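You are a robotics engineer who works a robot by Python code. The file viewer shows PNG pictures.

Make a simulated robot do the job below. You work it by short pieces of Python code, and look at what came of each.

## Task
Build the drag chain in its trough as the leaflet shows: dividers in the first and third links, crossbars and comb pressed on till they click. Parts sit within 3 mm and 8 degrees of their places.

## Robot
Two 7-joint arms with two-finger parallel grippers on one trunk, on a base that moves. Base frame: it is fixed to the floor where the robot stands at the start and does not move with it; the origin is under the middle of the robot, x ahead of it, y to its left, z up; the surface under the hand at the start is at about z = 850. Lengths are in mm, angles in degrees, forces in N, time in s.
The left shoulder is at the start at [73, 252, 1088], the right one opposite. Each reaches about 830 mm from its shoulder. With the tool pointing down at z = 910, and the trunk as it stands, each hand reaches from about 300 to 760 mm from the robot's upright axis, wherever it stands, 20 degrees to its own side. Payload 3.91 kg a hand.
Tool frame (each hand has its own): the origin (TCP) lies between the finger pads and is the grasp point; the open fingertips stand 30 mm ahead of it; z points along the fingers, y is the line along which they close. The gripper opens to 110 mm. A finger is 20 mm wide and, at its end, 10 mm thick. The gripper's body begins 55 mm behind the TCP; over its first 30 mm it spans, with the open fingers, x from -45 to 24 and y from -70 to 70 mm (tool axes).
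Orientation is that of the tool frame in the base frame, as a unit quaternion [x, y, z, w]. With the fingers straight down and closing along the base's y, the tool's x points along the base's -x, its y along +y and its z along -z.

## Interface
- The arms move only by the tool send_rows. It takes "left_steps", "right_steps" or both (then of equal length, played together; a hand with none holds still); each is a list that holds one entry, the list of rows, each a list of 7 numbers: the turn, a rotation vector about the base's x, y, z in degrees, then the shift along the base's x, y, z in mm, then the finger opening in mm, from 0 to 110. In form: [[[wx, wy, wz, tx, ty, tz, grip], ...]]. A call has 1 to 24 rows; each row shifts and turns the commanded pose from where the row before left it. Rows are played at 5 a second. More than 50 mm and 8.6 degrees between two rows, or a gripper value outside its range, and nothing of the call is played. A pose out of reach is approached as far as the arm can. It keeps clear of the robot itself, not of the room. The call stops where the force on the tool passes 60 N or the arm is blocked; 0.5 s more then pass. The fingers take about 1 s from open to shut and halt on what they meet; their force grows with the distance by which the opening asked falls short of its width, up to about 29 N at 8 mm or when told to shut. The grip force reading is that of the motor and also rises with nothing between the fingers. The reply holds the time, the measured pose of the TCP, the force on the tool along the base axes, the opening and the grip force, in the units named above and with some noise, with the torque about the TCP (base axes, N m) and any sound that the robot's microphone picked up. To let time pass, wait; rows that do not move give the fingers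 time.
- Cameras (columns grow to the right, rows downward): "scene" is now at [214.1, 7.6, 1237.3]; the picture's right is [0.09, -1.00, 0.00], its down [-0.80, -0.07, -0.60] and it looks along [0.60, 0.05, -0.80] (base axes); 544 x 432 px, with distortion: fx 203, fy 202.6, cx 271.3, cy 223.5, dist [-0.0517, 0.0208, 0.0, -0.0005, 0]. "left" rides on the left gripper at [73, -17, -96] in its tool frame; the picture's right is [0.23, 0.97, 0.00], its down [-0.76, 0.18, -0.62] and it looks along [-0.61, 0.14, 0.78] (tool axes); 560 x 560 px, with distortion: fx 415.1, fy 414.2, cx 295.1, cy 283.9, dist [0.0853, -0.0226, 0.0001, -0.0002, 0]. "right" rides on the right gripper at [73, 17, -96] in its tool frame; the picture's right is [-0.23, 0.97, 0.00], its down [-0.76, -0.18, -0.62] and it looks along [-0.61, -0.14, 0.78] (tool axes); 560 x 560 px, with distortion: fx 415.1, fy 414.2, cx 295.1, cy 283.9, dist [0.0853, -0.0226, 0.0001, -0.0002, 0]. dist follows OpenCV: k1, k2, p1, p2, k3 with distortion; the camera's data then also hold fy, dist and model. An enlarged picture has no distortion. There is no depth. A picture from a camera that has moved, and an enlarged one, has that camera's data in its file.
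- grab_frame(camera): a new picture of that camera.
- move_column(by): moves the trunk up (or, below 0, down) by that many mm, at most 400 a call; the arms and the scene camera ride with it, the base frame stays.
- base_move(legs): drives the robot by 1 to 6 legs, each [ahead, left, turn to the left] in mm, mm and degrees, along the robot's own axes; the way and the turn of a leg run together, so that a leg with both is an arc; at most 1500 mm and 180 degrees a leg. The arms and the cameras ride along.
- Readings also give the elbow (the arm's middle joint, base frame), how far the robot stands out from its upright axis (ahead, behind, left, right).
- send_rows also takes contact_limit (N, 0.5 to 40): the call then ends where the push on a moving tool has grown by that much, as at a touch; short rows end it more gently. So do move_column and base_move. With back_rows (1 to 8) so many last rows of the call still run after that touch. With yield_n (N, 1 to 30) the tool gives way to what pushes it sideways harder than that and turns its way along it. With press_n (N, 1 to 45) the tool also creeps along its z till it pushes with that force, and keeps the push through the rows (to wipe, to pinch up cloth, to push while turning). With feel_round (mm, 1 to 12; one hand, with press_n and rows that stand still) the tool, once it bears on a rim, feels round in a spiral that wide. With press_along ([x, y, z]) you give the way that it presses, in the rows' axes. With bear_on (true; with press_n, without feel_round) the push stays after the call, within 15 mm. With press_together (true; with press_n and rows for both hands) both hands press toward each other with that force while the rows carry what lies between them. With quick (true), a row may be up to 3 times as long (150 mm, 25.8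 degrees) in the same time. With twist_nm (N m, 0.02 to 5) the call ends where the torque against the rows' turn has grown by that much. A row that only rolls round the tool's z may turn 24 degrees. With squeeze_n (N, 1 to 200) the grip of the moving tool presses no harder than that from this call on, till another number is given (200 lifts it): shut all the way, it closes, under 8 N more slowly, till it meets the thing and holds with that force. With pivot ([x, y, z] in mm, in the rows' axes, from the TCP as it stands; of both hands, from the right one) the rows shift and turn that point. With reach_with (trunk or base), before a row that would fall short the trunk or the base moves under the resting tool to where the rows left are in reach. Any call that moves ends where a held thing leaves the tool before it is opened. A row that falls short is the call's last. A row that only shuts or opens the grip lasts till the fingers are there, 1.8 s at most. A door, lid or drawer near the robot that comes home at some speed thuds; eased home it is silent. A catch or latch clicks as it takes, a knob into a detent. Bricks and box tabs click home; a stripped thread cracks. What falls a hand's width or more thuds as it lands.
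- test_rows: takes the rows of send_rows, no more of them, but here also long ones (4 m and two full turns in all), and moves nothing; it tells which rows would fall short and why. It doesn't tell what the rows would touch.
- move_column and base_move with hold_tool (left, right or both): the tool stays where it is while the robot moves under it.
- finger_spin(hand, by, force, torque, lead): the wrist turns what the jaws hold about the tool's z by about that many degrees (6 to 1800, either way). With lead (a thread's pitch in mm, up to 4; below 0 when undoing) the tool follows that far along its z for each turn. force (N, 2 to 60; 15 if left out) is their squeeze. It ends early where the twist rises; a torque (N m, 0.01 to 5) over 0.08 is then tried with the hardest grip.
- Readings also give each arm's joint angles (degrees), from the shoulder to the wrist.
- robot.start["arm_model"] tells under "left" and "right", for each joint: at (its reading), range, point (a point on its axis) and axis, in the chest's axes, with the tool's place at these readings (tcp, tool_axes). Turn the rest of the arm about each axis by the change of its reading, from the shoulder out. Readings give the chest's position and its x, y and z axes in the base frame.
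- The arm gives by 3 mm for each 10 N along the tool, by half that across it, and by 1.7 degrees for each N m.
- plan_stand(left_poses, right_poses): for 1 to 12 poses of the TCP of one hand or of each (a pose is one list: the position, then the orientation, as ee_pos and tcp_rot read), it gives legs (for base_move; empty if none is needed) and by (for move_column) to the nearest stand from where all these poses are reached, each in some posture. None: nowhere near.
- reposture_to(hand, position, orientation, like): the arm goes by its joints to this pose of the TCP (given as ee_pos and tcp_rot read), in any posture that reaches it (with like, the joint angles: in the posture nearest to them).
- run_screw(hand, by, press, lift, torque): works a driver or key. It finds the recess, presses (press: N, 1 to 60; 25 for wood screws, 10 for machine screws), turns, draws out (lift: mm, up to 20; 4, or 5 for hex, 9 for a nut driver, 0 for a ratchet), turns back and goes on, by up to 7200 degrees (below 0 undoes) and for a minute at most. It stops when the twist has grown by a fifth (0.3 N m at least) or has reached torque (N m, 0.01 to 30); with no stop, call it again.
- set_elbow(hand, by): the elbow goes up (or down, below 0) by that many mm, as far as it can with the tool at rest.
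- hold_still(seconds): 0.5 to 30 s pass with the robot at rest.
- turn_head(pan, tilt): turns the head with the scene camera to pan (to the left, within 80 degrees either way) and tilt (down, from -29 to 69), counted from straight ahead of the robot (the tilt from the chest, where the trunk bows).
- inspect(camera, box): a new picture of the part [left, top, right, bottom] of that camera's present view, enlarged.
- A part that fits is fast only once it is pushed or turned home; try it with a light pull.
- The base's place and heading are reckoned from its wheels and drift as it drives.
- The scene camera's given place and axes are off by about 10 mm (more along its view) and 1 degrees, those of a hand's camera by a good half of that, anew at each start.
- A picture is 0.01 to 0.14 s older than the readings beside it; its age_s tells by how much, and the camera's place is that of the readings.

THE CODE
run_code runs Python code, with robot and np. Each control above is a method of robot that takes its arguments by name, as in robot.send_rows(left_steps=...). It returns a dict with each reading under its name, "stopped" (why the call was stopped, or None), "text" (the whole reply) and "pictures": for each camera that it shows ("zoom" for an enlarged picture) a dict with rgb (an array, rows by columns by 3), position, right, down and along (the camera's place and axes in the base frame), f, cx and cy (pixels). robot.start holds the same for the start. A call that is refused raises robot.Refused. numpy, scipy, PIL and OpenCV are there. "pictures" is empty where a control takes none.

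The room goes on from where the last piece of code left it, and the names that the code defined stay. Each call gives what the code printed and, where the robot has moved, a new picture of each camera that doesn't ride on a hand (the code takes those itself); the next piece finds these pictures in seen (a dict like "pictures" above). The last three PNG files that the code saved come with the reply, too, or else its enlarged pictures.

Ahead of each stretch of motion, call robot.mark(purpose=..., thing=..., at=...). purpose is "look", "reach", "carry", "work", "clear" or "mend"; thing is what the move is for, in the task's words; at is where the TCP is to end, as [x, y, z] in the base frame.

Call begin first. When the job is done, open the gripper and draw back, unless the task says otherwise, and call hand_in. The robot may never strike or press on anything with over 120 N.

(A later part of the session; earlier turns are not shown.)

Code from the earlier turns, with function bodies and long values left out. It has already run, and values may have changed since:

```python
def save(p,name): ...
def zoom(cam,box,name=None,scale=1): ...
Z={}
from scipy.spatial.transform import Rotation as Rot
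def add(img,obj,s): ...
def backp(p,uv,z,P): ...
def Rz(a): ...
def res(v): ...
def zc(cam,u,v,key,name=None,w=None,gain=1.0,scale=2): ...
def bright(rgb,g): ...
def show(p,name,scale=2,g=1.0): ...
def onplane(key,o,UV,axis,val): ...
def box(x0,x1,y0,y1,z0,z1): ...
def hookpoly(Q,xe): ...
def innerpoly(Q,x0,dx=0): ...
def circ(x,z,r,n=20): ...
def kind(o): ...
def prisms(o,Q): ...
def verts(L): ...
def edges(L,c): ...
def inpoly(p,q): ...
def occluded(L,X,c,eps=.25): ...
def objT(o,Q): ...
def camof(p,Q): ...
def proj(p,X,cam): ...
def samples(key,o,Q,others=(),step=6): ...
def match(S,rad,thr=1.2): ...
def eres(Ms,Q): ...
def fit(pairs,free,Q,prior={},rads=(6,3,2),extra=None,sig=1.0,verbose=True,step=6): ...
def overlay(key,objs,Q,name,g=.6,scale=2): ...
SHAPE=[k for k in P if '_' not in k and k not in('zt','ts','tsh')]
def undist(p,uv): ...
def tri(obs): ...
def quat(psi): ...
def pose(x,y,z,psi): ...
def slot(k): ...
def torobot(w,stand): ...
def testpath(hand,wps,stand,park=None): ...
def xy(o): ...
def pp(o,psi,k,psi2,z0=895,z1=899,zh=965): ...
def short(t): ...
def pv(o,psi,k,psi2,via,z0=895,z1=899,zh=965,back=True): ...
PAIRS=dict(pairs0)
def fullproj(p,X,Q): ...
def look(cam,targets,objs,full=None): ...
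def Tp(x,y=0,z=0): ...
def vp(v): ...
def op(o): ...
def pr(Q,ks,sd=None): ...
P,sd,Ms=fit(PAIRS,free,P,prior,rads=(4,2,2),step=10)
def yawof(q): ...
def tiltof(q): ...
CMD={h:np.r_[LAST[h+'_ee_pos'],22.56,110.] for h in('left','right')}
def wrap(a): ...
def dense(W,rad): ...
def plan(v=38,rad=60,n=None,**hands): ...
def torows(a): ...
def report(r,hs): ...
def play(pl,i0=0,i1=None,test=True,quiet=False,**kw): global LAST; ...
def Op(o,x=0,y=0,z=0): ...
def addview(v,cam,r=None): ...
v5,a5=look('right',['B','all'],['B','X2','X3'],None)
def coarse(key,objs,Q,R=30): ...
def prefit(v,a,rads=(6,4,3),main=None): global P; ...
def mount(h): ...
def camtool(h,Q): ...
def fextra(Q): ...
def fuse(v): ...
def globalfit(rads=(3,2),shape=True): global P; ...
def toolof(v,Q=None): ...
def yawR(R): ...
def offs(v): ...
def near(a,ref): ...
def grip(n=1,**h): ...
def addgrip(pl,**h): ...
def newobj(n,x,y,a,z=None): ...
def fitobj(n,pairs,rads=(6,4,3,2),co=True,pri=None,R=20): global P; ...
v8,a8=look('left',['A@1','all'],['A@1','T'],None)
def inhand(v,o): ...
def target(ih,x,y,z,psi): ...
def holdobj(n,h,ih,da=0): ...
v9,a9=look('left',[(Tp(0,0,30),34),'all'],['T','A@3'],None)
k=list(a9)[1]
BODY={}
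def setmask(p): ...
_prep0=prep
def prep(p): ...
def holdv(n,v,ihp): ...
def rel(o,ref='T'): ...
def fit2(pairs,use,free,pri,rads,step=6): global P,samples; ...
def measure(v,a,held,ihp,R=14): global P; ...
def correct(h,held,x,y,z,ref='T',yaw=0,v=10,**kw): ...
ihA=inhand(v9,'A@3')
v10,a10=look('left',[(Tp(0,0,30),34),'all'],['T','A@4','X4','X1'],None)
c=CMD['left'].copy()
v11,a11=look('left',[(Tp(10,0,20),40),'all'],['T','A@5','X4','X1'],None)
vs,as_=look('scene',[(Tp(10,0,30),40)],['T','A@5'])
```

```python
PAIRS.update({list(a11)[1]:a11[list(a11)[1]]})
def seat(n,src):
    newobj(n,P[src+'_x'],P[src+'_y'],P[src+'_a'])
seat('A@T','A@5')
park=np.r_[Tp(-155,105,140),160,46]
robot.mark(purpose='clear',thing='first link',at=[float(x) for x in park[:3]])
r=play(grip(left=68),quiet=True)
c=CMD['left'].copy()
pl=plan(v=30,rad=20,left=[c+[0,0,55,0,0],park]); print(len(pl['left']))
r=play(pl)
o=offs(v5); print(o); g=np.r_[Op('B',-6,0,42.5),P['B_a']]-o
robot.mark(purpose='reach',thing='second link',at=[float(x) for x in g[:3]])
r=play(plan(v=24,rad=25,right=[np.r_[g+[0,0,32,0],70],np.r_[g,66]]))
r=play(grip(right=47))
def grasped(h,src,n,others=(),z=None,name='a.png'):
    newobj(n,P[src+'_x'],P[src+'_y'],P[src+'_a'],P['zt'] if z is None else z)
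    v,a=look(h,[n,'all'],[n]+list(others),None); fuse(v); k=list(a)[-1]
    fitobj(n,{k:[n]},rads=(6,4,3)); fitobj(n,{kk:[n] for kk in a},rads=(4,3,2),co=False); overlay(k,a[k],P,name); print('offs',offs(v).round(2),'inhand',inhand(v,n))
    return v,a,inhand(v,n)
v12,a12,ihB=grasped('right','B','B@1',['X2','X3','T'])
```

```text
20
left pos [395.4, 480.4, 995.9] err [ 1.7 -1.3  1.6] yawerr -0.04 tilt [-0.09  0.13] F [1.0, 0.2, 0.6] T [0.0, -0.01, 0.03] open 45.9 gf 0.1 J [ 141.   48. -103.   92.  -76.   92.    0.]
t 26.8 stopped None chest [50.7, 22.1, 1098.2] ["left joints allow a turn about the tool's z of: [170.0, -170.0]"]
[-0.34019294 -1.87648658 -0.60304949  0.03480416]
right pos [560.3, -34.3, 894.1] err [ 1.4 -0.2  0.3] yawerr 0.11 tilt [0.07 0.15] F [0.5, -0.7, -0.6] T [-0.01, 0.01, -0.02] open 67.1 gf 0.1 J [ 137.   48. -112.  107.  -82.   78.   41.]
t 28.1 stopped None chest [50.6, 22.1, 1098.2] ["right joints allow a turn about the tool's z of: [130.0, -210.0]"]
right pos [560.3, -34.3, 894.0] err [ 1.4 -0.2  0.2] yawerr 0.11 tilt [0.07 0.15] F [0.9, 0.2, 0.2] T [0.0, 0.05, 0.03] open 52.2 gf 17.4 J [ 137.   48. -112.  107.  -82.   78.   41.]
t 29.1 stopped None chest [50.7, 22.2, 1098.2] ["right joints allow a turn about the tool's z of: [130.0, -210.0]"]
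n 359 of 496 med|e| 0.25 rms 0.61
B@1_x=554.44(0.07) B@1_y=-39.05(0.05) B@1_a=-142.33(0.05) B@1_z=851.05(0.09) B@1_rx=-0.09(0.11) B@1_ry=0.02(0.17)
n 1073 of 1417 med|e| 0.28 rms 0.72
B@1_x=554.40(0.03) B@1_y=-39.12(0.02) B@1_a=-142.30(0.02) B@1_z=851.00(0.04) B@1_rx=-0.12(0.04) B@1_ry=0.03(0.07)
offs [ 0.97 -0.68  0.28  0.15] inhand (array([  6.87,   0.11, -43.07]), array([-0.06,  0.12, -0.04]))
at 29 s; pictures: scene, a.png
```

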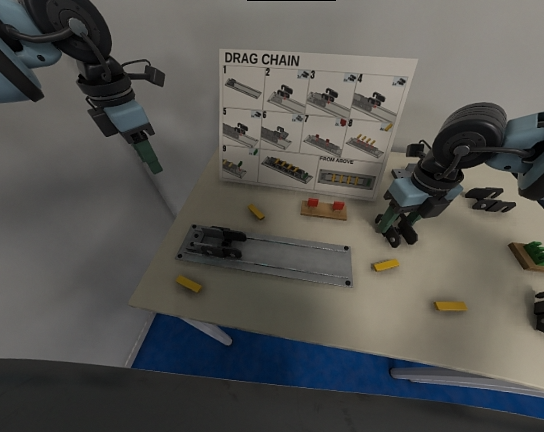

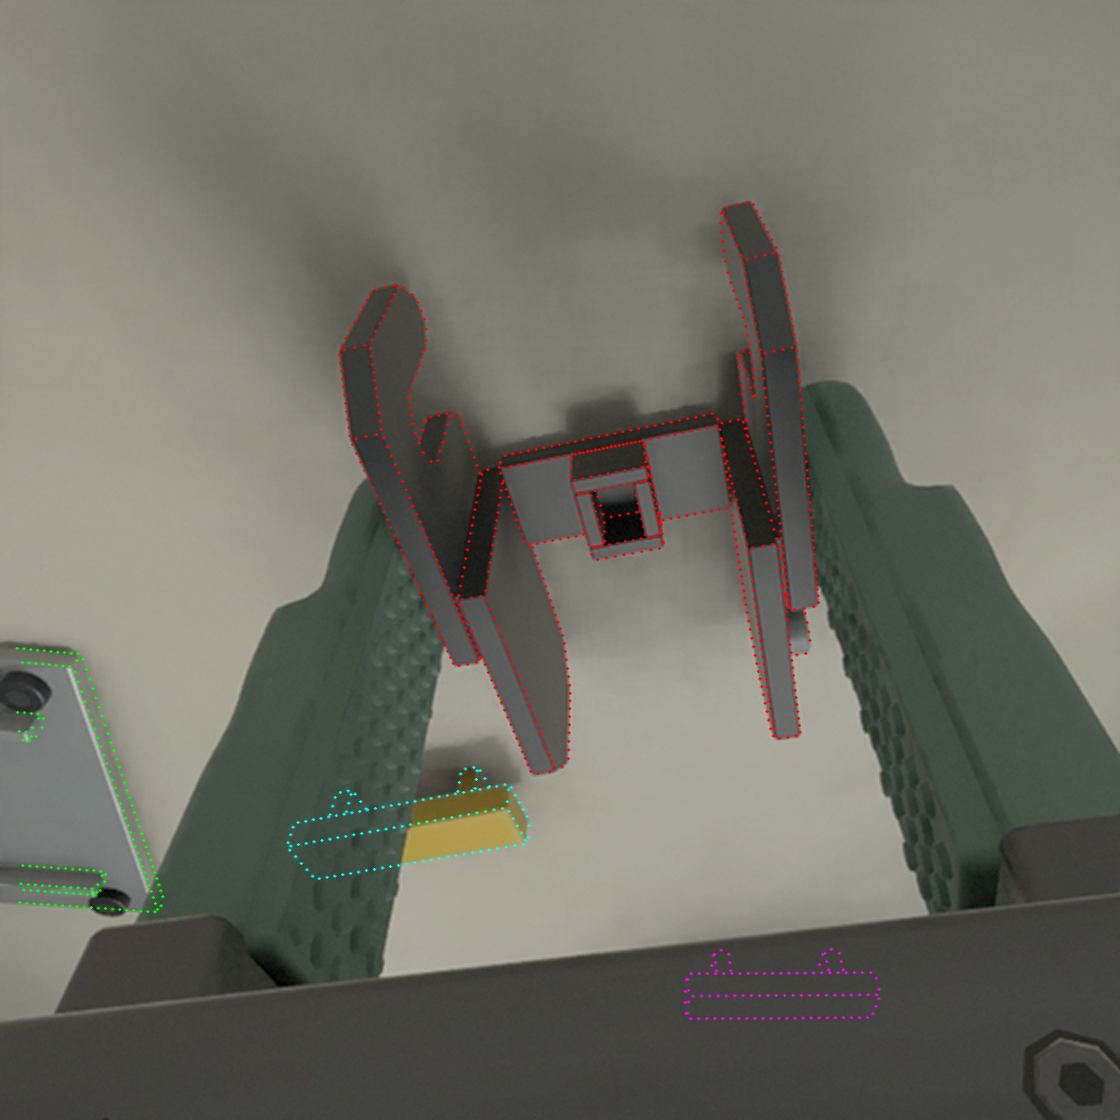

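```python
CHAIN=['A@T']
def scenefit(targets,objs,freeobjs,name=None):
    v,a=look('scene',targets,objs)
    pri={k:(0,.7 if '_t' in k else .15) for k in vp(v)}
    fit2(a,objs,vp(v),pri,(5,3))
    fr=[k for o in freeobjs for k in op(o)]; pri.update({k:(P[k],.5) for k in fr})
    fit2(a,objs,vp(v)+fr,pri,(3,2))
    for o in freeobjs: print(o,rel(o))
    if name: overlay(list(a)[0],a[list(a)[0]],P,name)
    return v,a
vs,as_=scenefit([(Tp(0,0,20),50),(Tp(250),50)],['T','A@T','X1','X4','X2'],['A@T']); PAIRS.update(as_)
def carry(h,ihp,x,zh,psi,thing,via=(),off=(0,0,0),lift=65,zend=0,v=36,y=0,over=18):
    g=target(ihp[0],x,y,zh,psi); g[:3]-=off; c=CMD[h].copy()
    robot.mark(purpose='carry',thing=thing,at=[float(q) for q in target(ihp[0],x,y,zend,psi)[:3]])
    W=[c+[0,0,lift,0,0]]+[np.r_[q,c[4]] for q in via]+[np.r_[g+[0,0,over,0],c[4]],np.r_[g,c[4]]]
    pl=plan(v=v,rad=25,**{h:W}); print('rows',len(pl[h])-1); return play(pl)
def measure(v,a,held,ihp,R=14,loose=(),ref='T'):
    global P
    fuse(v); k=list(a)[-1]; fixed=sorted({o for x in a.values() for o in x if o!=held})
    for kk in vp(v): P[kk]=0.
    if held: holdv(held,v,ihp)
    d=coarse(k,[o for o in a[k] if o!=held],P,R); P[v+'_t0']-=d[0]; P[v+'_t1']-=d[1]
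    pri={kk:(0,2 if '_t' in kk else .12) for kk in vp(v)}
    for pa,rads in (({k:a[k]},(5,4,3)),(a,(4,3))):
        if held: holdv(held,v,ihp)
        sd=fit2(pa,fixed,vp(v),pri,rads)
    fr=[kk for o in loose for kk in op(o)]; pri.update({kk:(P[kk],.15) for kk in fr}); sd=fit2(a,fixed,vp(v)+fr,pri,(3,2))
    print('view',np.round([P[kk] for kk in vp(v)],2))
    for o in loose: print(o,rel(o))
    if held:
        holdv(held,v,ihp); sd=fit2(a,[held],op(held),{kk:(P[kk],1) for kk in op(held)},(5,3,2))
        print('in hand',inhand(v,held),'\nrel T',rel(held),'rel',ref,rel(held,ref))
    print('offs',offs(v).round(2))
NH=[10]
def check(h,base,ihp,centre,rad,ref,extra=(),name='a.png',which=-1):
    NH[0]+=1; n='%s@%d'%(base,NH[0]); holdobj(n,h,ihp[0],ihp[1][2])
    v,a=look(h,[(centre,rad),'all'],CHAIN[::-1]+['T',n]+list(extra),None)
    measure(v,a,n,ihp,loose=[ref] if ref!='T' else [],ref=ref); k=list(a)[which]
    if name: overlay(k,a[k],P,name)
    return v,a,n
r=carry('right',ihB,75,41,P['T_a'],'second link')
v,a,n=check('right','B',ihB,Tp(50,0,30),34,'A@T',['X1','X4'])
```

```text
n 1599 of 1778 med|e| 0.3 rms 0.57
n 1666 of 1779 med|e| 0.27 rms 0.49
A@T (array([24.68,  0.38,  0.  ]), array([0.  , 0.  , 0.35]))
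rows 14
right pos [360.1, 236.8, 936.9] err [-0.5 -0.4 -1.4] yawerr 0.06 tilt [ 0.02 -0.16] F [0.8, -0.1, -1.6] T [-0.01, -0.02, -0.01] open 52.2 gf 17.2 J [135.   0. -98.  93. -76.  82.   6.]
t 32.3 stopped None chest [50.9, 21.9, 1098.2] ["right joints allow a turn about the tool's z of: [180.0, -180.0]"]
n 578 of 1020 med|e| 0.37 rms 0.91
n 1449 of 2045 med|e| 0.41 rms 0.94
n 1443 of 2043 med|e| 0.36 rms 0.7
view [ 0.25 -0.37 -0.37 -0.17  0.08 -0.08]
A@T (array([24.72,  0.25,  0.  ]), array([0.  , 0.  , 0.25]))
n 790 of 1071 med|e| 0.21 rms 0.6
in hand (array([  6.81,   0.1 , -43.07]), array([-0.06,  0.25, -0.04])) 
rel T (array([76.48, -0.22, 40.55]), array([ 0.07, -0.02,  0.12])) rel A@T (array([51.76, -0.7 , 40.55]), array([ 0.07, -0.02, -0.13]))
offs [ 0.09 -1.38 -0.48  0.17]
at 32 s; pictures: scene, a.png
```

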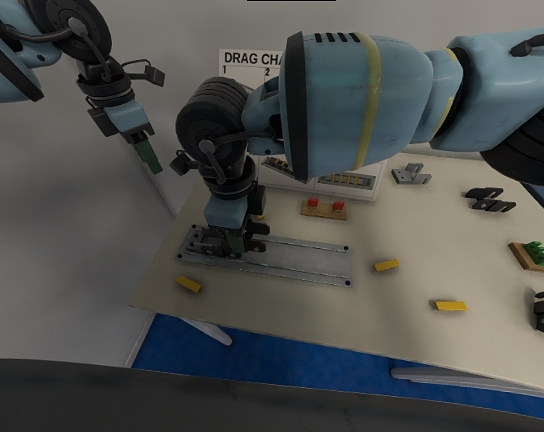

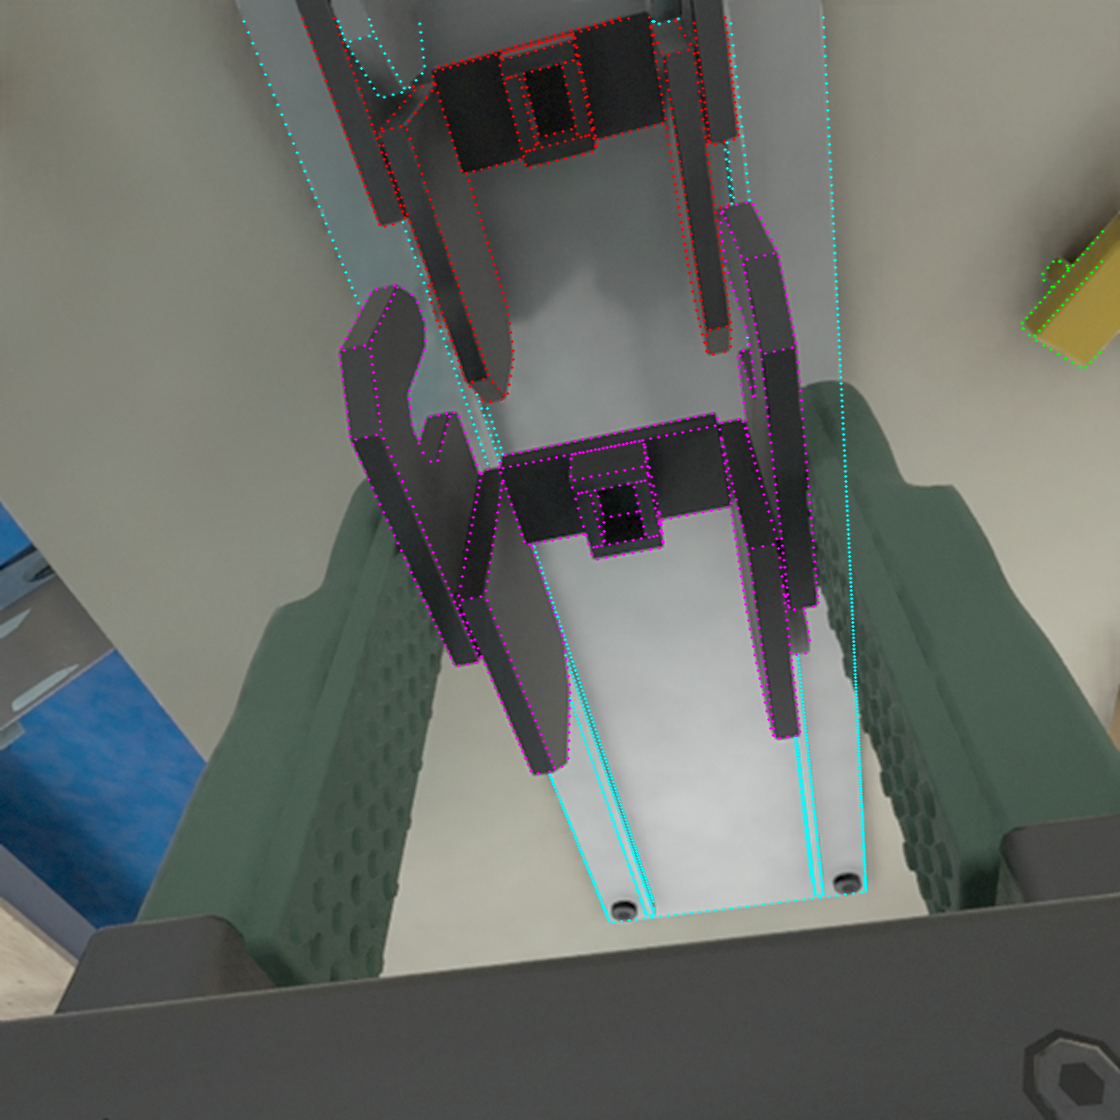

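```python
PAIRS.update({list(a)[1]:a[list(a)[1]]})
def insert(h,held,x,y,z1,z2,yaw=0,lim=7,v=5):
    t,w=rel(held); c=CMD[h].copy(); d=Rz(P['T_a'])@(np.array([x,y,z1])-t); print('corr',d.round(2),round(yaw-w[2],2))
    c1=c+np.r_[d,wrap(2*(yaw-w[2]))/2,0]; n=int(np.ceil((z1-z2-1.5)/v))
    W=[c,c+(c1-c)*[.75,.75,.5,.75,0],c1,c1-[0,0,1.5,0,0]]+[c1-[0,0,1.5+(z1-z2-1.5)*(i+1)/n,0,0] for i in range(n)]
    return play({h:np.array(W)},contact_limit=lim)
r=insert('right',n,74.85,.25,36.5,-.4)
v,a,n=check('right','B',ihB,Tp(55,0,25),36,'A@T',['X1','X4'])
```

```text
corr [-0.04  1.7  -4.05] -0.12
right pos [361.5, 238.2, 898.7] err [ 0.9 -0.7  1.3] yawerr 0.18 tilt [ 0.02 -0.16] F [-0.7, 0.2, -0.8] T [-0.02, 0.0, -0.02] open 52.2 gf 17.2 J [ 132.   -0. -102.   93.  -79.   78.    6.]
t 34.9 stopped None chest [50.7, 22.2, 1098.3] ["right joints allow a turn about the tool's z of: [170.0, -180.0]"]
n 686 of 1422 med|e| 0.24 rms 0.69
n 1431 of 2308 med|e| 0.4 rms 0.92
n 1394 of 2306 med|e| 0.34 rms 0.67
view [ 0.19 -0.92  0.58 -0.32  0.07 -0.04]
A@T (array([24.8 ,  0.31,  0.  ]), array([0. , 0. , 0.2]))
n 791 of 1075 med|e| 0.22 rms 0.58
in hand (array([  6.83,   0.15, -43.12]), array([-0.03,  0.34, -0.06])) 
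rel T (array([74.91,  0.9 ,  0.25]), array([ 0.11, -0.07,  0.07])) rel A@T (array([50.12,  0.41,  0.25]), array([ 0.11, -0.07, -0.13]))
offs [ 0.64 -1.13  0.2   0.25]
at 35 s; pictures: scene, a.png
```

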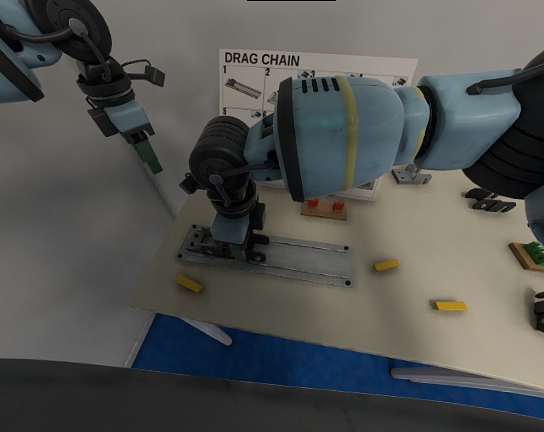

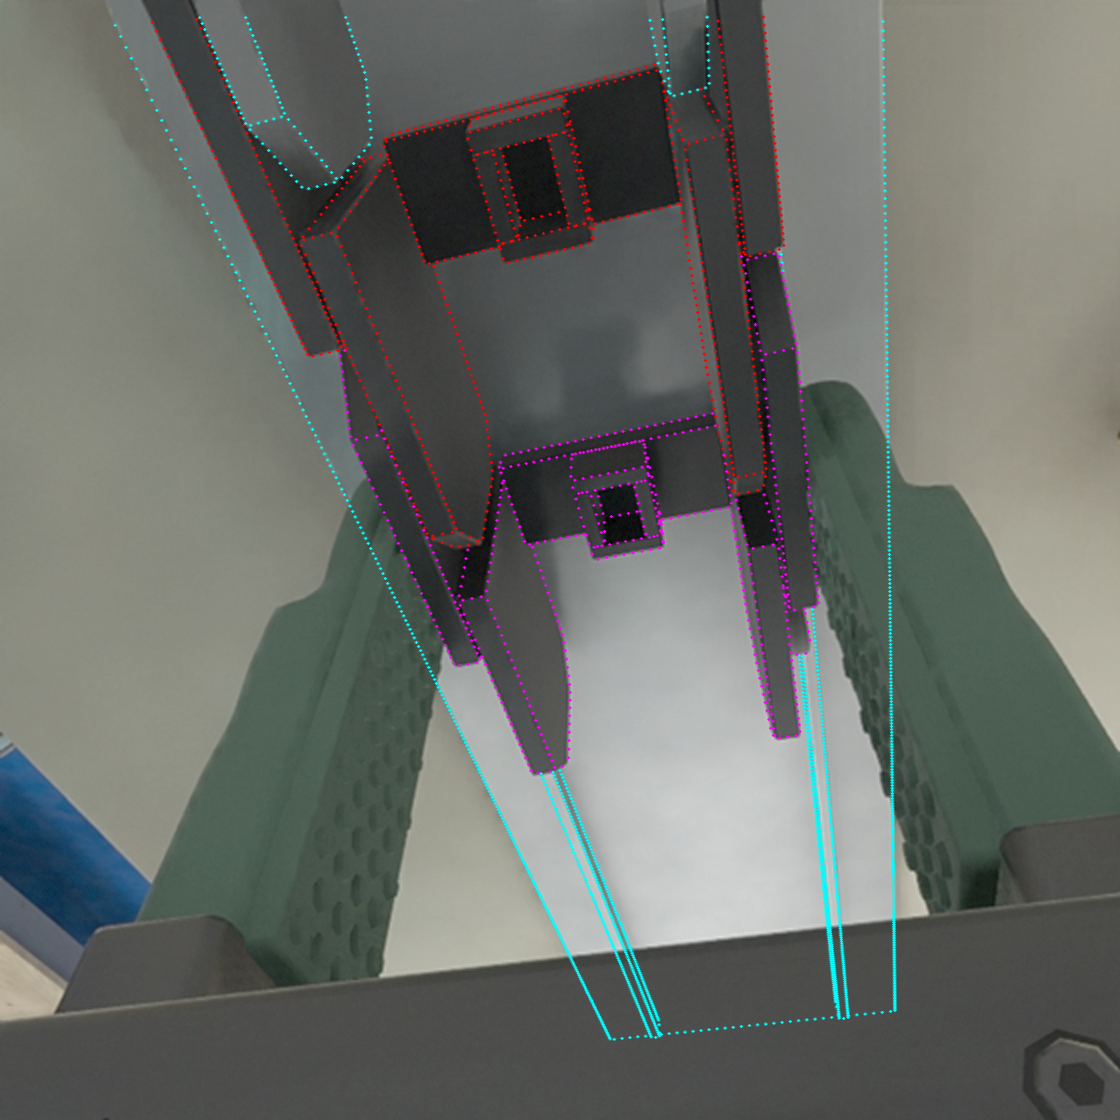

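```python
PAIRS.update({list(a)[1]:a[list(a)[1]]}); PAIRS[list(a12)[1]]=['B@1','X2','T']
globalfit(); pr(P,op('T')+['t1','tt']); print(rel(n))
seat('B@T',n); CHAIN.append('B@T')
def leave_to(h,g,thing0,thing,opening,via=(),rel_open=68,lift=52,hover=55,v=38):
    robot.mark(purpose='clear',thing=thing0,at=[float(x) for x in CMD[h][:3]+[0,0,lift]])
    play(grip(**{h:rel_open}),quiet=True); c=CMD[h].copy()
    robot.mark(purpose='reach',thing=thing,at=[float(x) for x in g[:3]])
    pl=plan(v=v,rad=25,**{h:[c+[0,0,lift,0,0]]+[np.r_[q,opening] for q in via]+[np.r_[g+[0,0,hover,0],opening]]}); print('rows',len(pl[h])-1)
    return play(pl)
def arc(a,m,b,n=6):
    a,m,b=map(lambda x:np.array(x,float),(a,m,b)); cc=2*m-(a+b)/2
    return [(1-t)**2*a+2*t*(1-t)*cc+t*t*b for t in np.arange(1,n)/n]
g=np.r_[Op('D',-6,0,42.5),P['D_a']-360]
via=arc(CMD['right'][:4]+[0,0,56,0],[480,-30,958,-134],g+[0,0,55,0])
r=leave_to('right',g,'second link','third link',72,via=via,lift=56)
def hoverfit(h,o,others=(),name='a.png'):
    v,a=look(h,[o,'all'],[o]+list(others),None); measure(v,a,None,None,R=20); k=list(a)[-1]
    if name: overlay(k,a[k],P,name)
    return v,a
v,a=hoverfit('right','D')
```

```text
n 17950 of 22984 med|e| 0.28 rms 0.58
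scene_t0=1.68(0.54) scene_r0=-0.19(0.09) scene_t1=0.89(0.75) scene_r1=-0.02(0.10) scene_t2=3.31(0.94) scene_r2=0.52(0.10) left_t0=-6.05(0.23) left_r0=-0.06(0.07) left_t1=6.55(0.64) left_r1=-0.11(0.06) left_t2=-2.63(0.84) left_r2=-0.37(0.06) right_t0=-2.70(0.21) right_r0=0.17(0.05) right_t1=-6.67(0.61) right_r1=-0.06(0.06) right_t2=14.81(0.83) right_r2=-0.23(0.06) zt=850.72(1.00) b0_x=-0.03(0.46) b0_y=0.49(0.57) b0_a=0.40(0.06) fw=9.58(0.20) fz=29.73(0.91) fo=1.27(0.23)
v0left [-0.16 -0.07  0.5  -0.05  0.05  0.06]
v0right [ 0.16 -0.01 -0.38  0.04  0.06 -0.01]
v0scene [ 0.17  0.07 -0.2   0.   -0.03 -0.01]
v12left [-0.08  0.4   0.08 -0.05  0.    0.05]
v14right [ 0.07 -0.01  0.07  0.01  0.02  0.01]
v15scene [-0.07  0.14  0.13  0.01  0.01 -0.01]
v16right [ 0.27  0.01 -0.33 -0.06  0.03 -0.03]
v17right [ 0.15 -0.39  0.43 -0.11  0.01 -0.02]
v1scene [-0.09 -0.2   0.09 -0.01  0.02  0.05]
v2left [ 0.83 -0.34 -1.26  0.16  0.22 -0.4 ]
v3right [-0.08  0.21  0.27  0.11 -0.05  0.01]
v4left [-0.29 -0.24 -0.55  0.04 -0.12  0.1 ]
v5right [-0.1   0.12  0.2   0.03 -0.02  0.03]
v6left [-0.29  0.33  0.26 -0.04 -0.06  0.02]
v7left [ 0.16  0.16  0.04 -0.02  0.01  0.03]
v8left [ 0.17 -0.   -0.08  0.    0.03 -0.  ]
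v9left [ 0.34 -0.19  0.72 -0.04 -0.04  0.14]
T_x=340.08 T_y=302.30 T_a=-72.48 t1=289.42 tt=3.63
(array([74.83,  0.9 ,  0.32]), array([0.14, 0.04, 0.02]))
rows 19
right pos [491.2, -318.4, 947.5] err [ 1.1 -2.1 -0.7] yawerr 0.16 tilt [ 0.23 -0.03] F [-0.4, 0.0, -0.1] T [-0.01, 0.0, -0.02] open 71.4 gf 0.1 J [ 150.  101. -106.  125.  -87.  103.   63.]
t 39.8 stopped None chest [50.7, 21.4, 1098.4] ["right joints allow a turn about the tool's z of: [100.0, -230.0]"]
n 253 of 377 med|e| 0.17 rms 0.55
n 949 of 1239 med|e| 0.22 rms 0.67
n 943 of 1238 med|e| 0.21 rms 0.52
view [0.18 1.25 0.15 0.05 0.02 0.15]
offs [-0.38 -1.22  0.13  0.03]
at 40 s; pictures: scene, a.png
```

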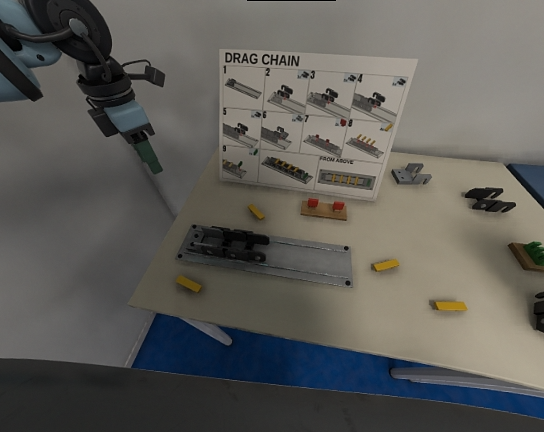

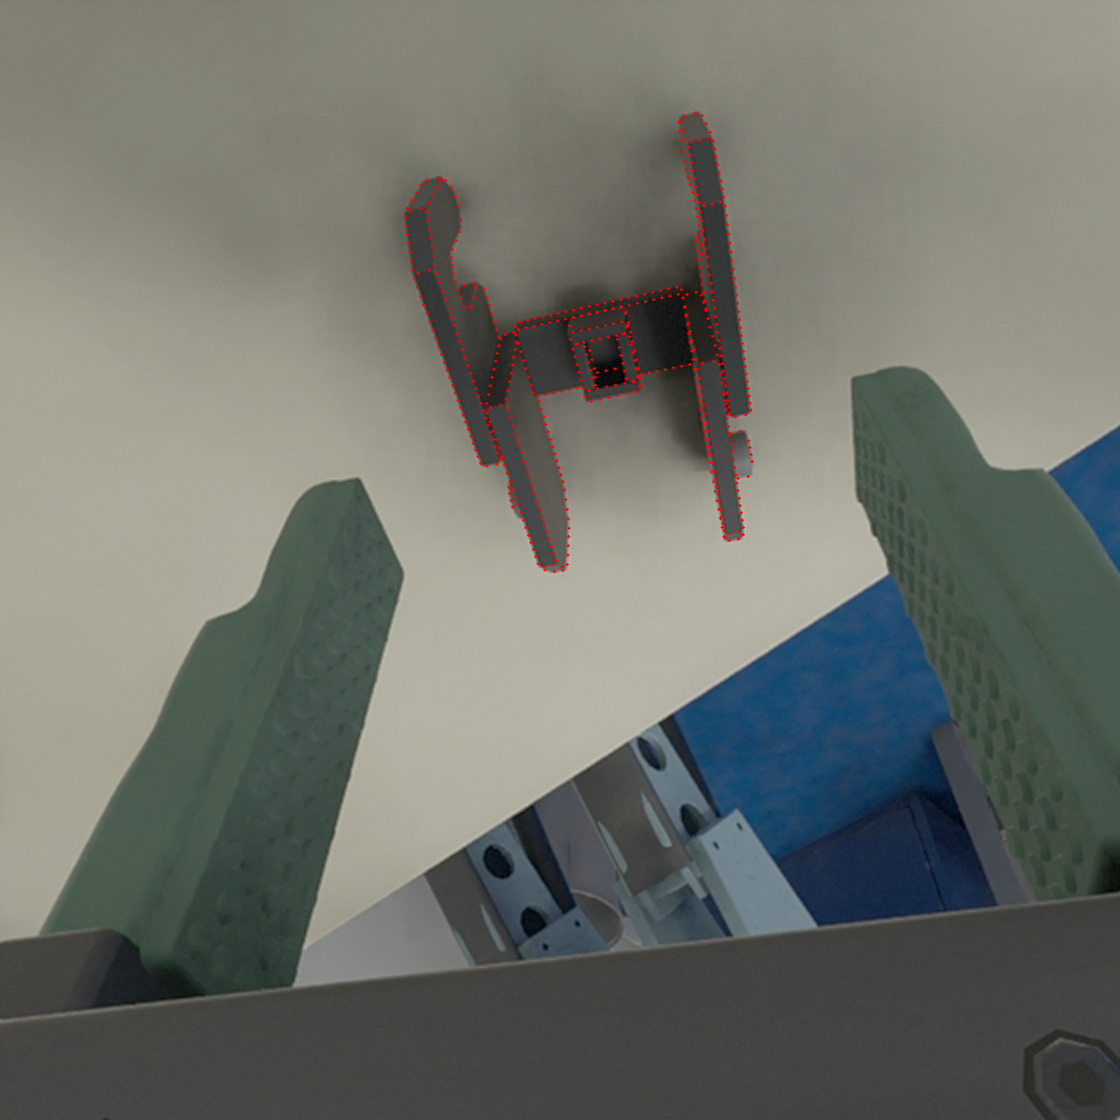

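```python
vs,as_=scenefit([(Tp(0,0,20),50),(Tp(80,0,20),50),(Tp(250),50)],['T','X1','X4','X2']+CHAIN,CHAIN)
def down_grip(h,v,g,op1,op2):
    g=np.array(g,float); g[3]=near(g[3],CMD[h][3]); g=g-offs(v)
    play(plan(v=24,rad=25,**{h:[np.r_[g+[0,0,28,0],op1],np.r_[g,op1]]}),quiet=True)
    return play(grip(**{h:op2}))
r=down_grip('right',v,np.r_[Op('D',-6,0,42.5),P['D_a']],66,47)
v,a,ihD=grasped('right','D','D@1')
```

```text
n 2935 of 3410 med|e| 0.29 rms 0.64
n 2999 of 3408 med|e| 0.27 rms 0.49
A@T (array([24.7 ,  0.31,  0.  ]), array([0.  , 0.  , 0.31]))
B@T (array([74.66,  0.78,  0.  ]), array([0.  , 0.  , 0.08]))
right pos [491.2, -316.3, 892.8] err [ 0.7 -1.2 -0.3] yawerr 0.18 tilt [ 0.21 -0.14] F [0.9, -0.6, -0.1] T [-0.02, -0.02, -0.02] open 52.4 gf 17.0 J [ 144.  102. -111.  126.  -93.   94.   62.]
t 42.3 stopped None chest [50.6, 21.3, 1098.4] ["right joints allow a turn about the tool's z of: [110.0, -230.0]"]
n 329 of 502 med|e| 0.16 rms 0.48
D@1_x=485.20(0.06) D@1_y=-314.94(0.05) D@1_a=165.28(0.05) D@1_z=849.96(0.09) D@1_rx=-0.16(0.10) D@1_ry=0.11(0.14)
n 1016 of 1419 med|e| 0.19 rms 0.46
D@1_x=485.11(0.02) D@1_y=-314.96(0.02) D@1_a=165.28(0.02) D@1_z=849.92(0.04) D@1_rx=-0.18(0.04) D@1_ry=0.09(0.06)
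offs [ 0.35 -1.3  -0.38  0.14] inhand (array([  5.99,   0.25, -42.78]), array([ 0.08, -0.04,  0.03]))
at 42 s; pictures: scene, a.png
```

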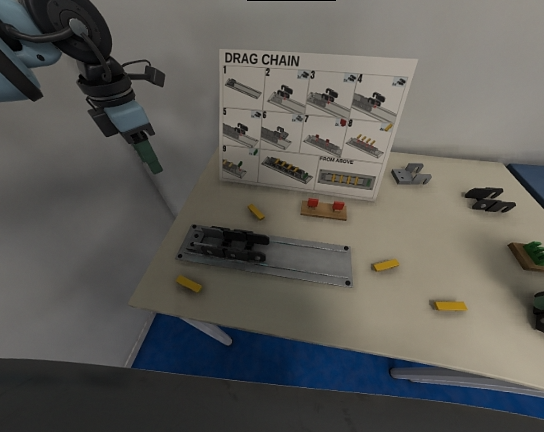

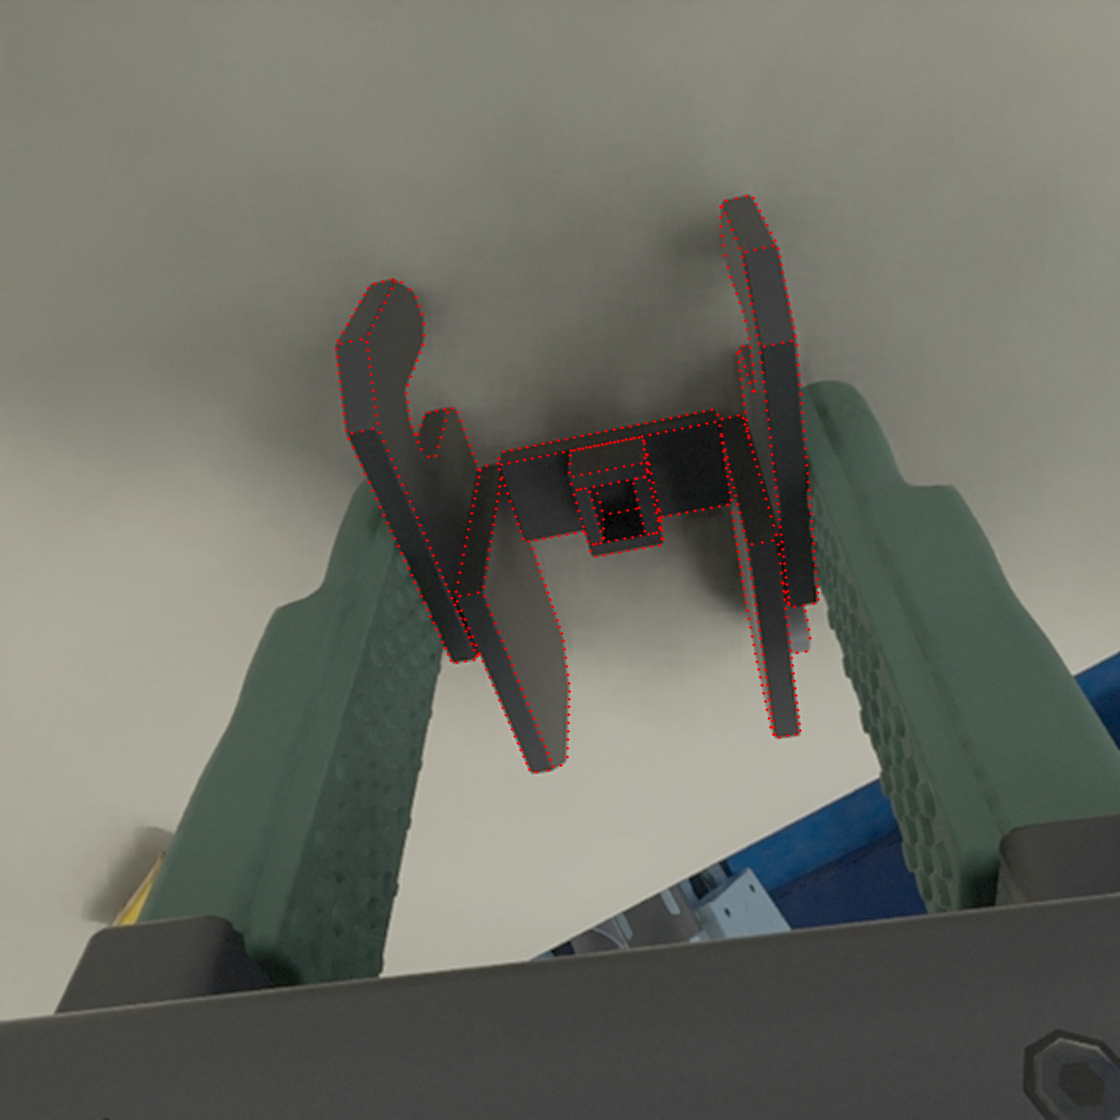

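```python
offR=np.array([.2,-1.3,-.4])
g=target(ihD[0],124.8,.6,59,P['T_a'])
via=arc(CMD['right'][:4]+[0,0,62,0],[475,-50,956,-134],g)
r=carry('right',ihD,124.8,40,P['T_a']-.1,'third link',via=via,off=offR,y=.6,lift=62)
v,a,n=check('right','D',ihD,Tp(100,0,30),34,'B@T',['X1'])
```

```text
rows 19
right pos [376.2, 188.8, 938.2] err [ 0.2 -1.6  0.7] yawerr -0.02 tilt [0.04 0.25] F [-1.1, 0.3, 0.8] T [0.01, -0.01, -0.02] open 52.4 gf 17.2 J [132.  10. -96. 102. -79.  84.   7.]
t 46.6 stopped None chest [50.6, 21.3, 1098.9] ["right joints allow a turn about the tool's z of: [180.0, -180.0]"]
n 571 of 1080 med|e| 0.33 rms 1.08
n 1421 of 2118 med|e| 0.41 rms 0.98
n 1405 of 2120 med|e| 0.38 rms 0.71
view [ 0.08 -0.58 -0.06 -0.07  0.02 -0.02]
B@T (array([74.65,  0.73,  0.  ]), array([ 0.,  0., -0.]))
n 843 of 1149 med|e| 0.24 rms 0.6
in hand (array([  6.  ,   0.25, -42.75]), array([ 0.12, -0.  ,  0.01])) 
rel T (array([125.02,   0.76,  40.03]), array([-0.07,  0.04, -0.09])) rel B@T (array([50.36,  0.03, 40.03]), array([-0.07,  0.04, -0.09]))
offs [ 0.56 -1.44 -0.39 -0.  ]
at 47 s; pictures: scene, a.png
```

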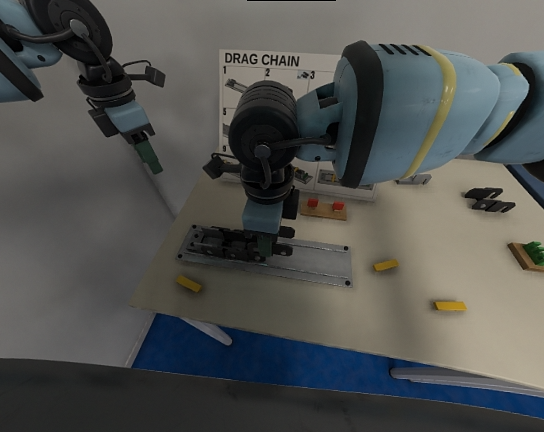

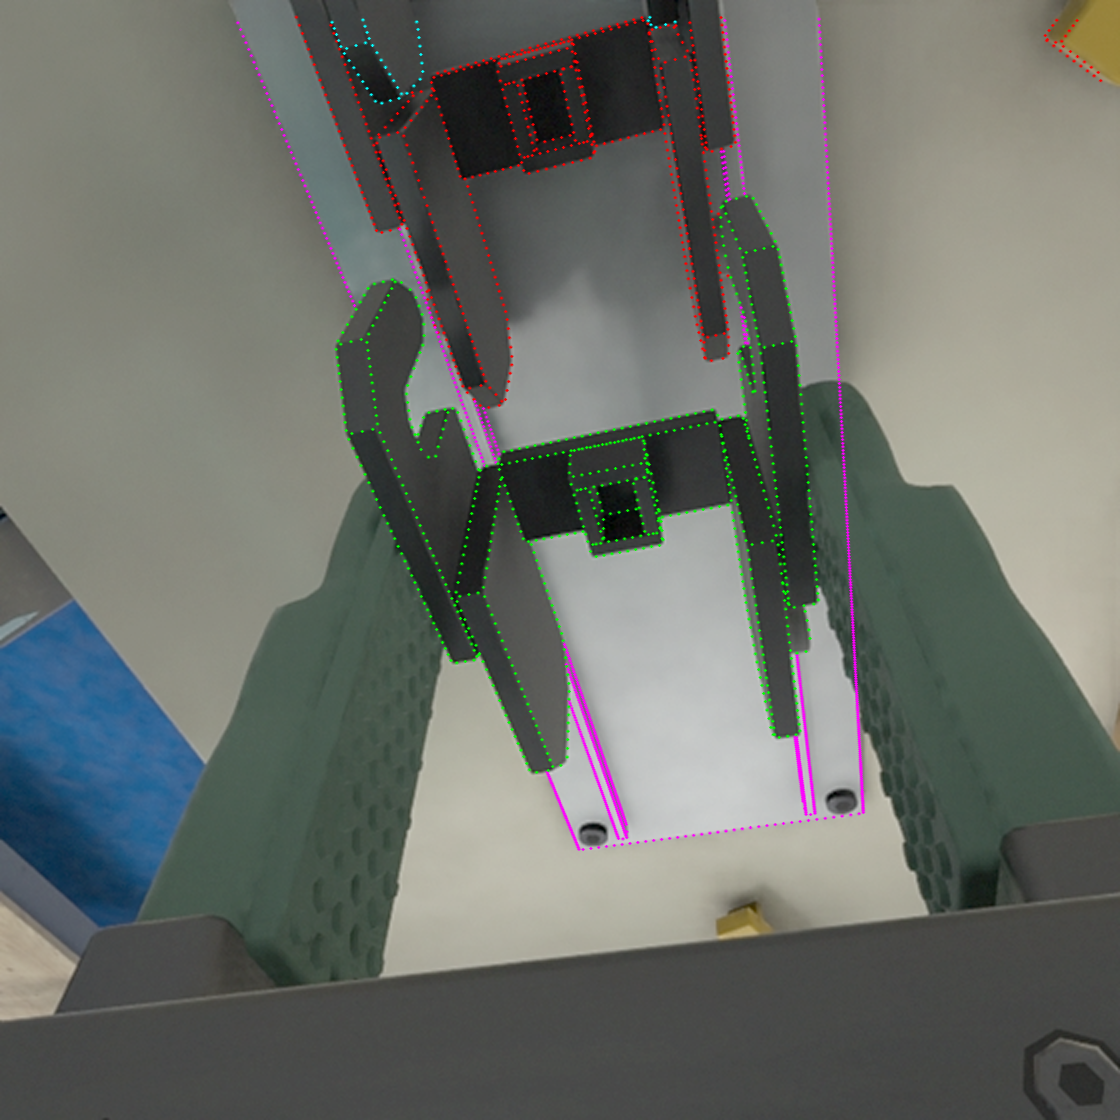

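```python
def insert(h,held,x,y,z1,z2,yaw=0,lim=7,v=5,dy=0):
    t,w=rel(held); c=CMD[h].copy(); d=Rz(P['T_a'])@(np.array([x,y,z1])-t); da=wrap(2*(P['T_a']+yaw-P[held+'_a']))/2; print('corr',d.round(2),round(da,2))
    c1=c+np.r_[d,da,0]; n=int(np.ceil((z1-z2-2.5)/v)); e=np.r_[Rz(P['T_a'])@[0,dy,0],0,0]
    W=[c,c+(c1-c)*[.75,.75,.45,.75,0],c1,c1-[0,0,2.5,0,0]]+[c1-[0,0,2.5+(z1-z2-2.5)*(i+1)/n,0,0]+e*(i+1)/n for i in range(n)]
    return play({h:np.array(W)},contact_limit=lim)
r=insert('right',n,124.85,.62,36.5,-.6,yaw=-.1,dy=-.6)
v,a,n=check('right','D',ihD,Tp(105,0,25),36,'B@T',['X1'])
```

```text
corr [-0.18  0.12 -3.53] -0.01
right pos [375.8, 188.9, 897.2] err [ 0.6 -1.4  0.3] yawerr -0.17 tilt [0.02 0.41] F [0.7, 0.1, 1.0] T [-0.01, -0.04, -0.02] open 52.4 gf 16.5 J [129.   9. -99. 103. -84.  81.   8.]
t 49.0 stopped None chest [50.5, 21.3, 1098.9] ["right joints allow a turn about the tool's z of: [180.0, -180.0]"]
n 891 of 1555 med|e| 0.2 rms 0.71
n 1653 of 2478 med|e| 0.45 rms 0.98
n 1550 of 2352 med|e| 0.28 rms 0.58
view [-0.52 -0.86 -0.01 -0.21  0.13  0.03]
B@T (array([74.9 ,  0.47,  0.  ]), array([ 0.  ,  0.  , -0.19]))
n 809 of 1090 med|e| 0.24 rms 0.57
in hand (array([  6.02,   0.31, -42.78]), array([ 0.2 ,  0.03, -0.01])) 
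rel T (array([125.32,   0.3 ,   0.22]), array([-0.03, -0.11, -0.16])) rel B@T (array([50.42, -0.01,  0.22]), array([-0.03, -0.11,  0.03]))
offs [ 0.89 -1.66  0.43 -0.04]
at 49 s; pictures: scene, a.png
```

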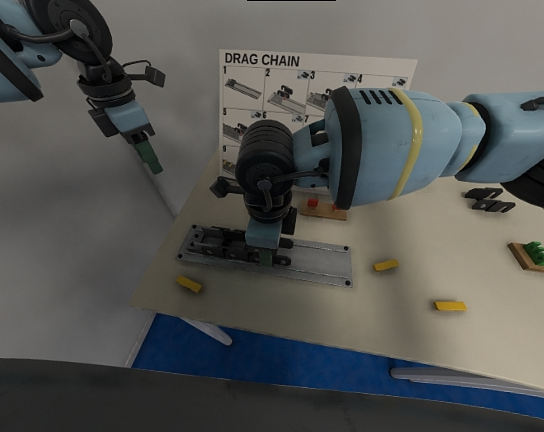

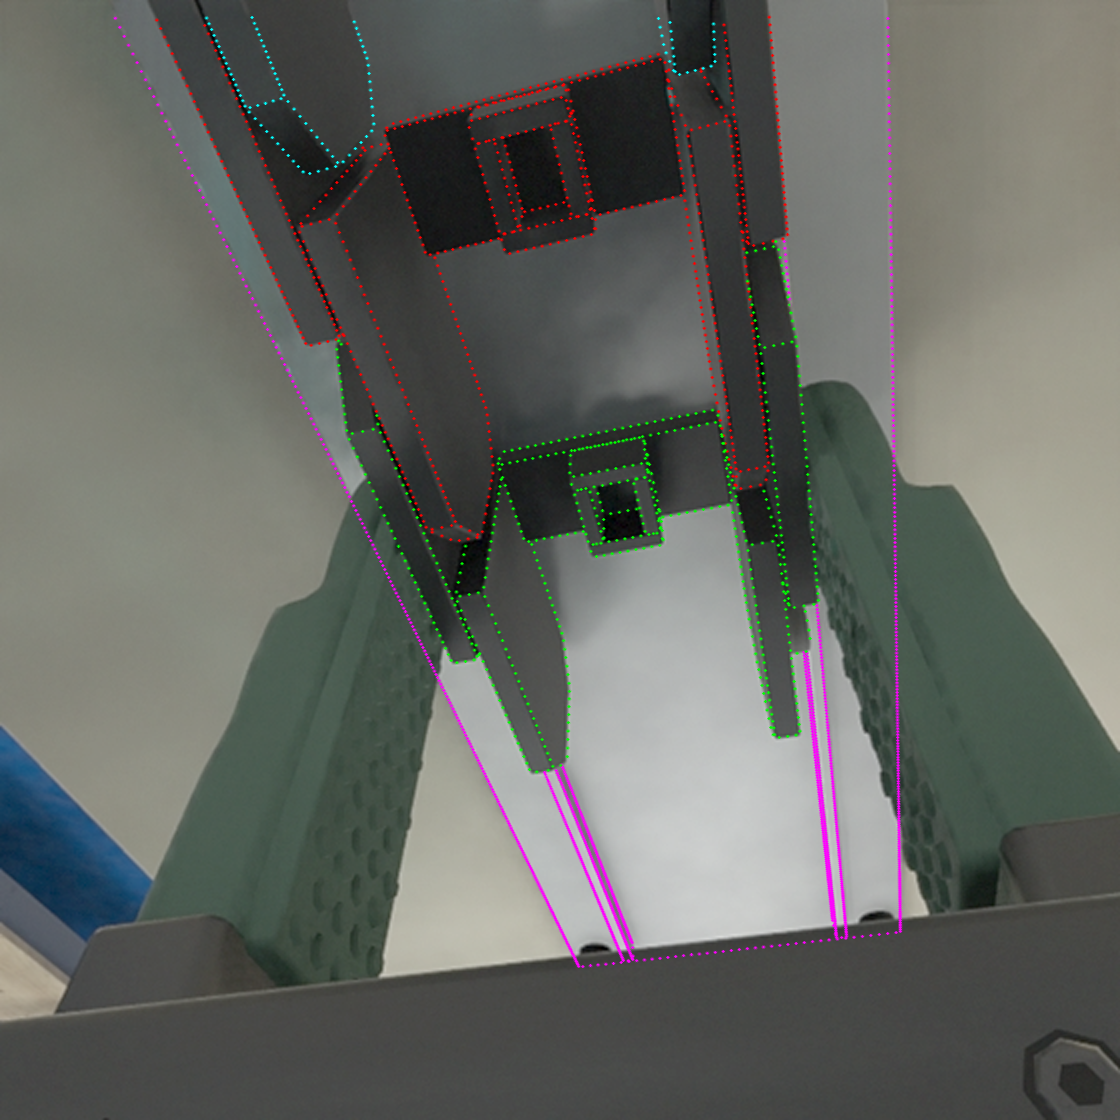

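```python
seat('D@T',n); CHAIN.append('D@T')
g=np.r_[Op('C',-6,0,42.5)-offR,P['C_a']-360]
r=leave_to('right',g,'third link','fourth link',72,lift=56)
v,a=hoverfit('right','C',['E'])
vs,as_=scenefit([(Tp(0,0,20),50),(Tp(100,0,20),50),(Tp(250),50)],['T','X1','X4','X2']+CHAIN,CHAIN)
```

```text
rows 24
right pos [760.8, -244.9, 949.3] err [-0.1 -0.6  0.7] yawerr -0.09 tilt [-0.09  0.06] F [-0.2, -0.1, 0.2] T [0.0, -0.01, -0.01] open 71.6 gf 0.1 J [ 135.   50. -109.   52.  -78.   89.   92.]
t 55.0 stopped None chest [50.6, 21.2, 1098.5] ["right joints allow a turn about the tool's z of: [80.0, -260.0]"]
n 380 of 556 med|e| 0.14 rms 0.66
n 1101 of 1408 med|e| 0.2 rms 0.65
n 1091 of 1407 med|e| 0.2 rms 0.47
view [-0.73  0.04  0.27  0.    0.09  0.03]
offs [ 0.28 -0.37  0.74  0.  ]
n 3053 of 3602 med|e| 0.3 rms 0.6
n 3144 of 3606 med|e| 0.28 rms 0.51
A@T (array([24.71,  0.3 ,  0.  ]), array([0.  , 0.  , 0.32]))
B@T (array([74.83,  0.48,  0.  ]), array([ 0.  ,  0.  , -0.09]))
D@T (array([125.14,   0.17,   0.  ]), array([ 0.  ,  0.  , -0.15]))
at 55 s; pictures: scene, a.png
```

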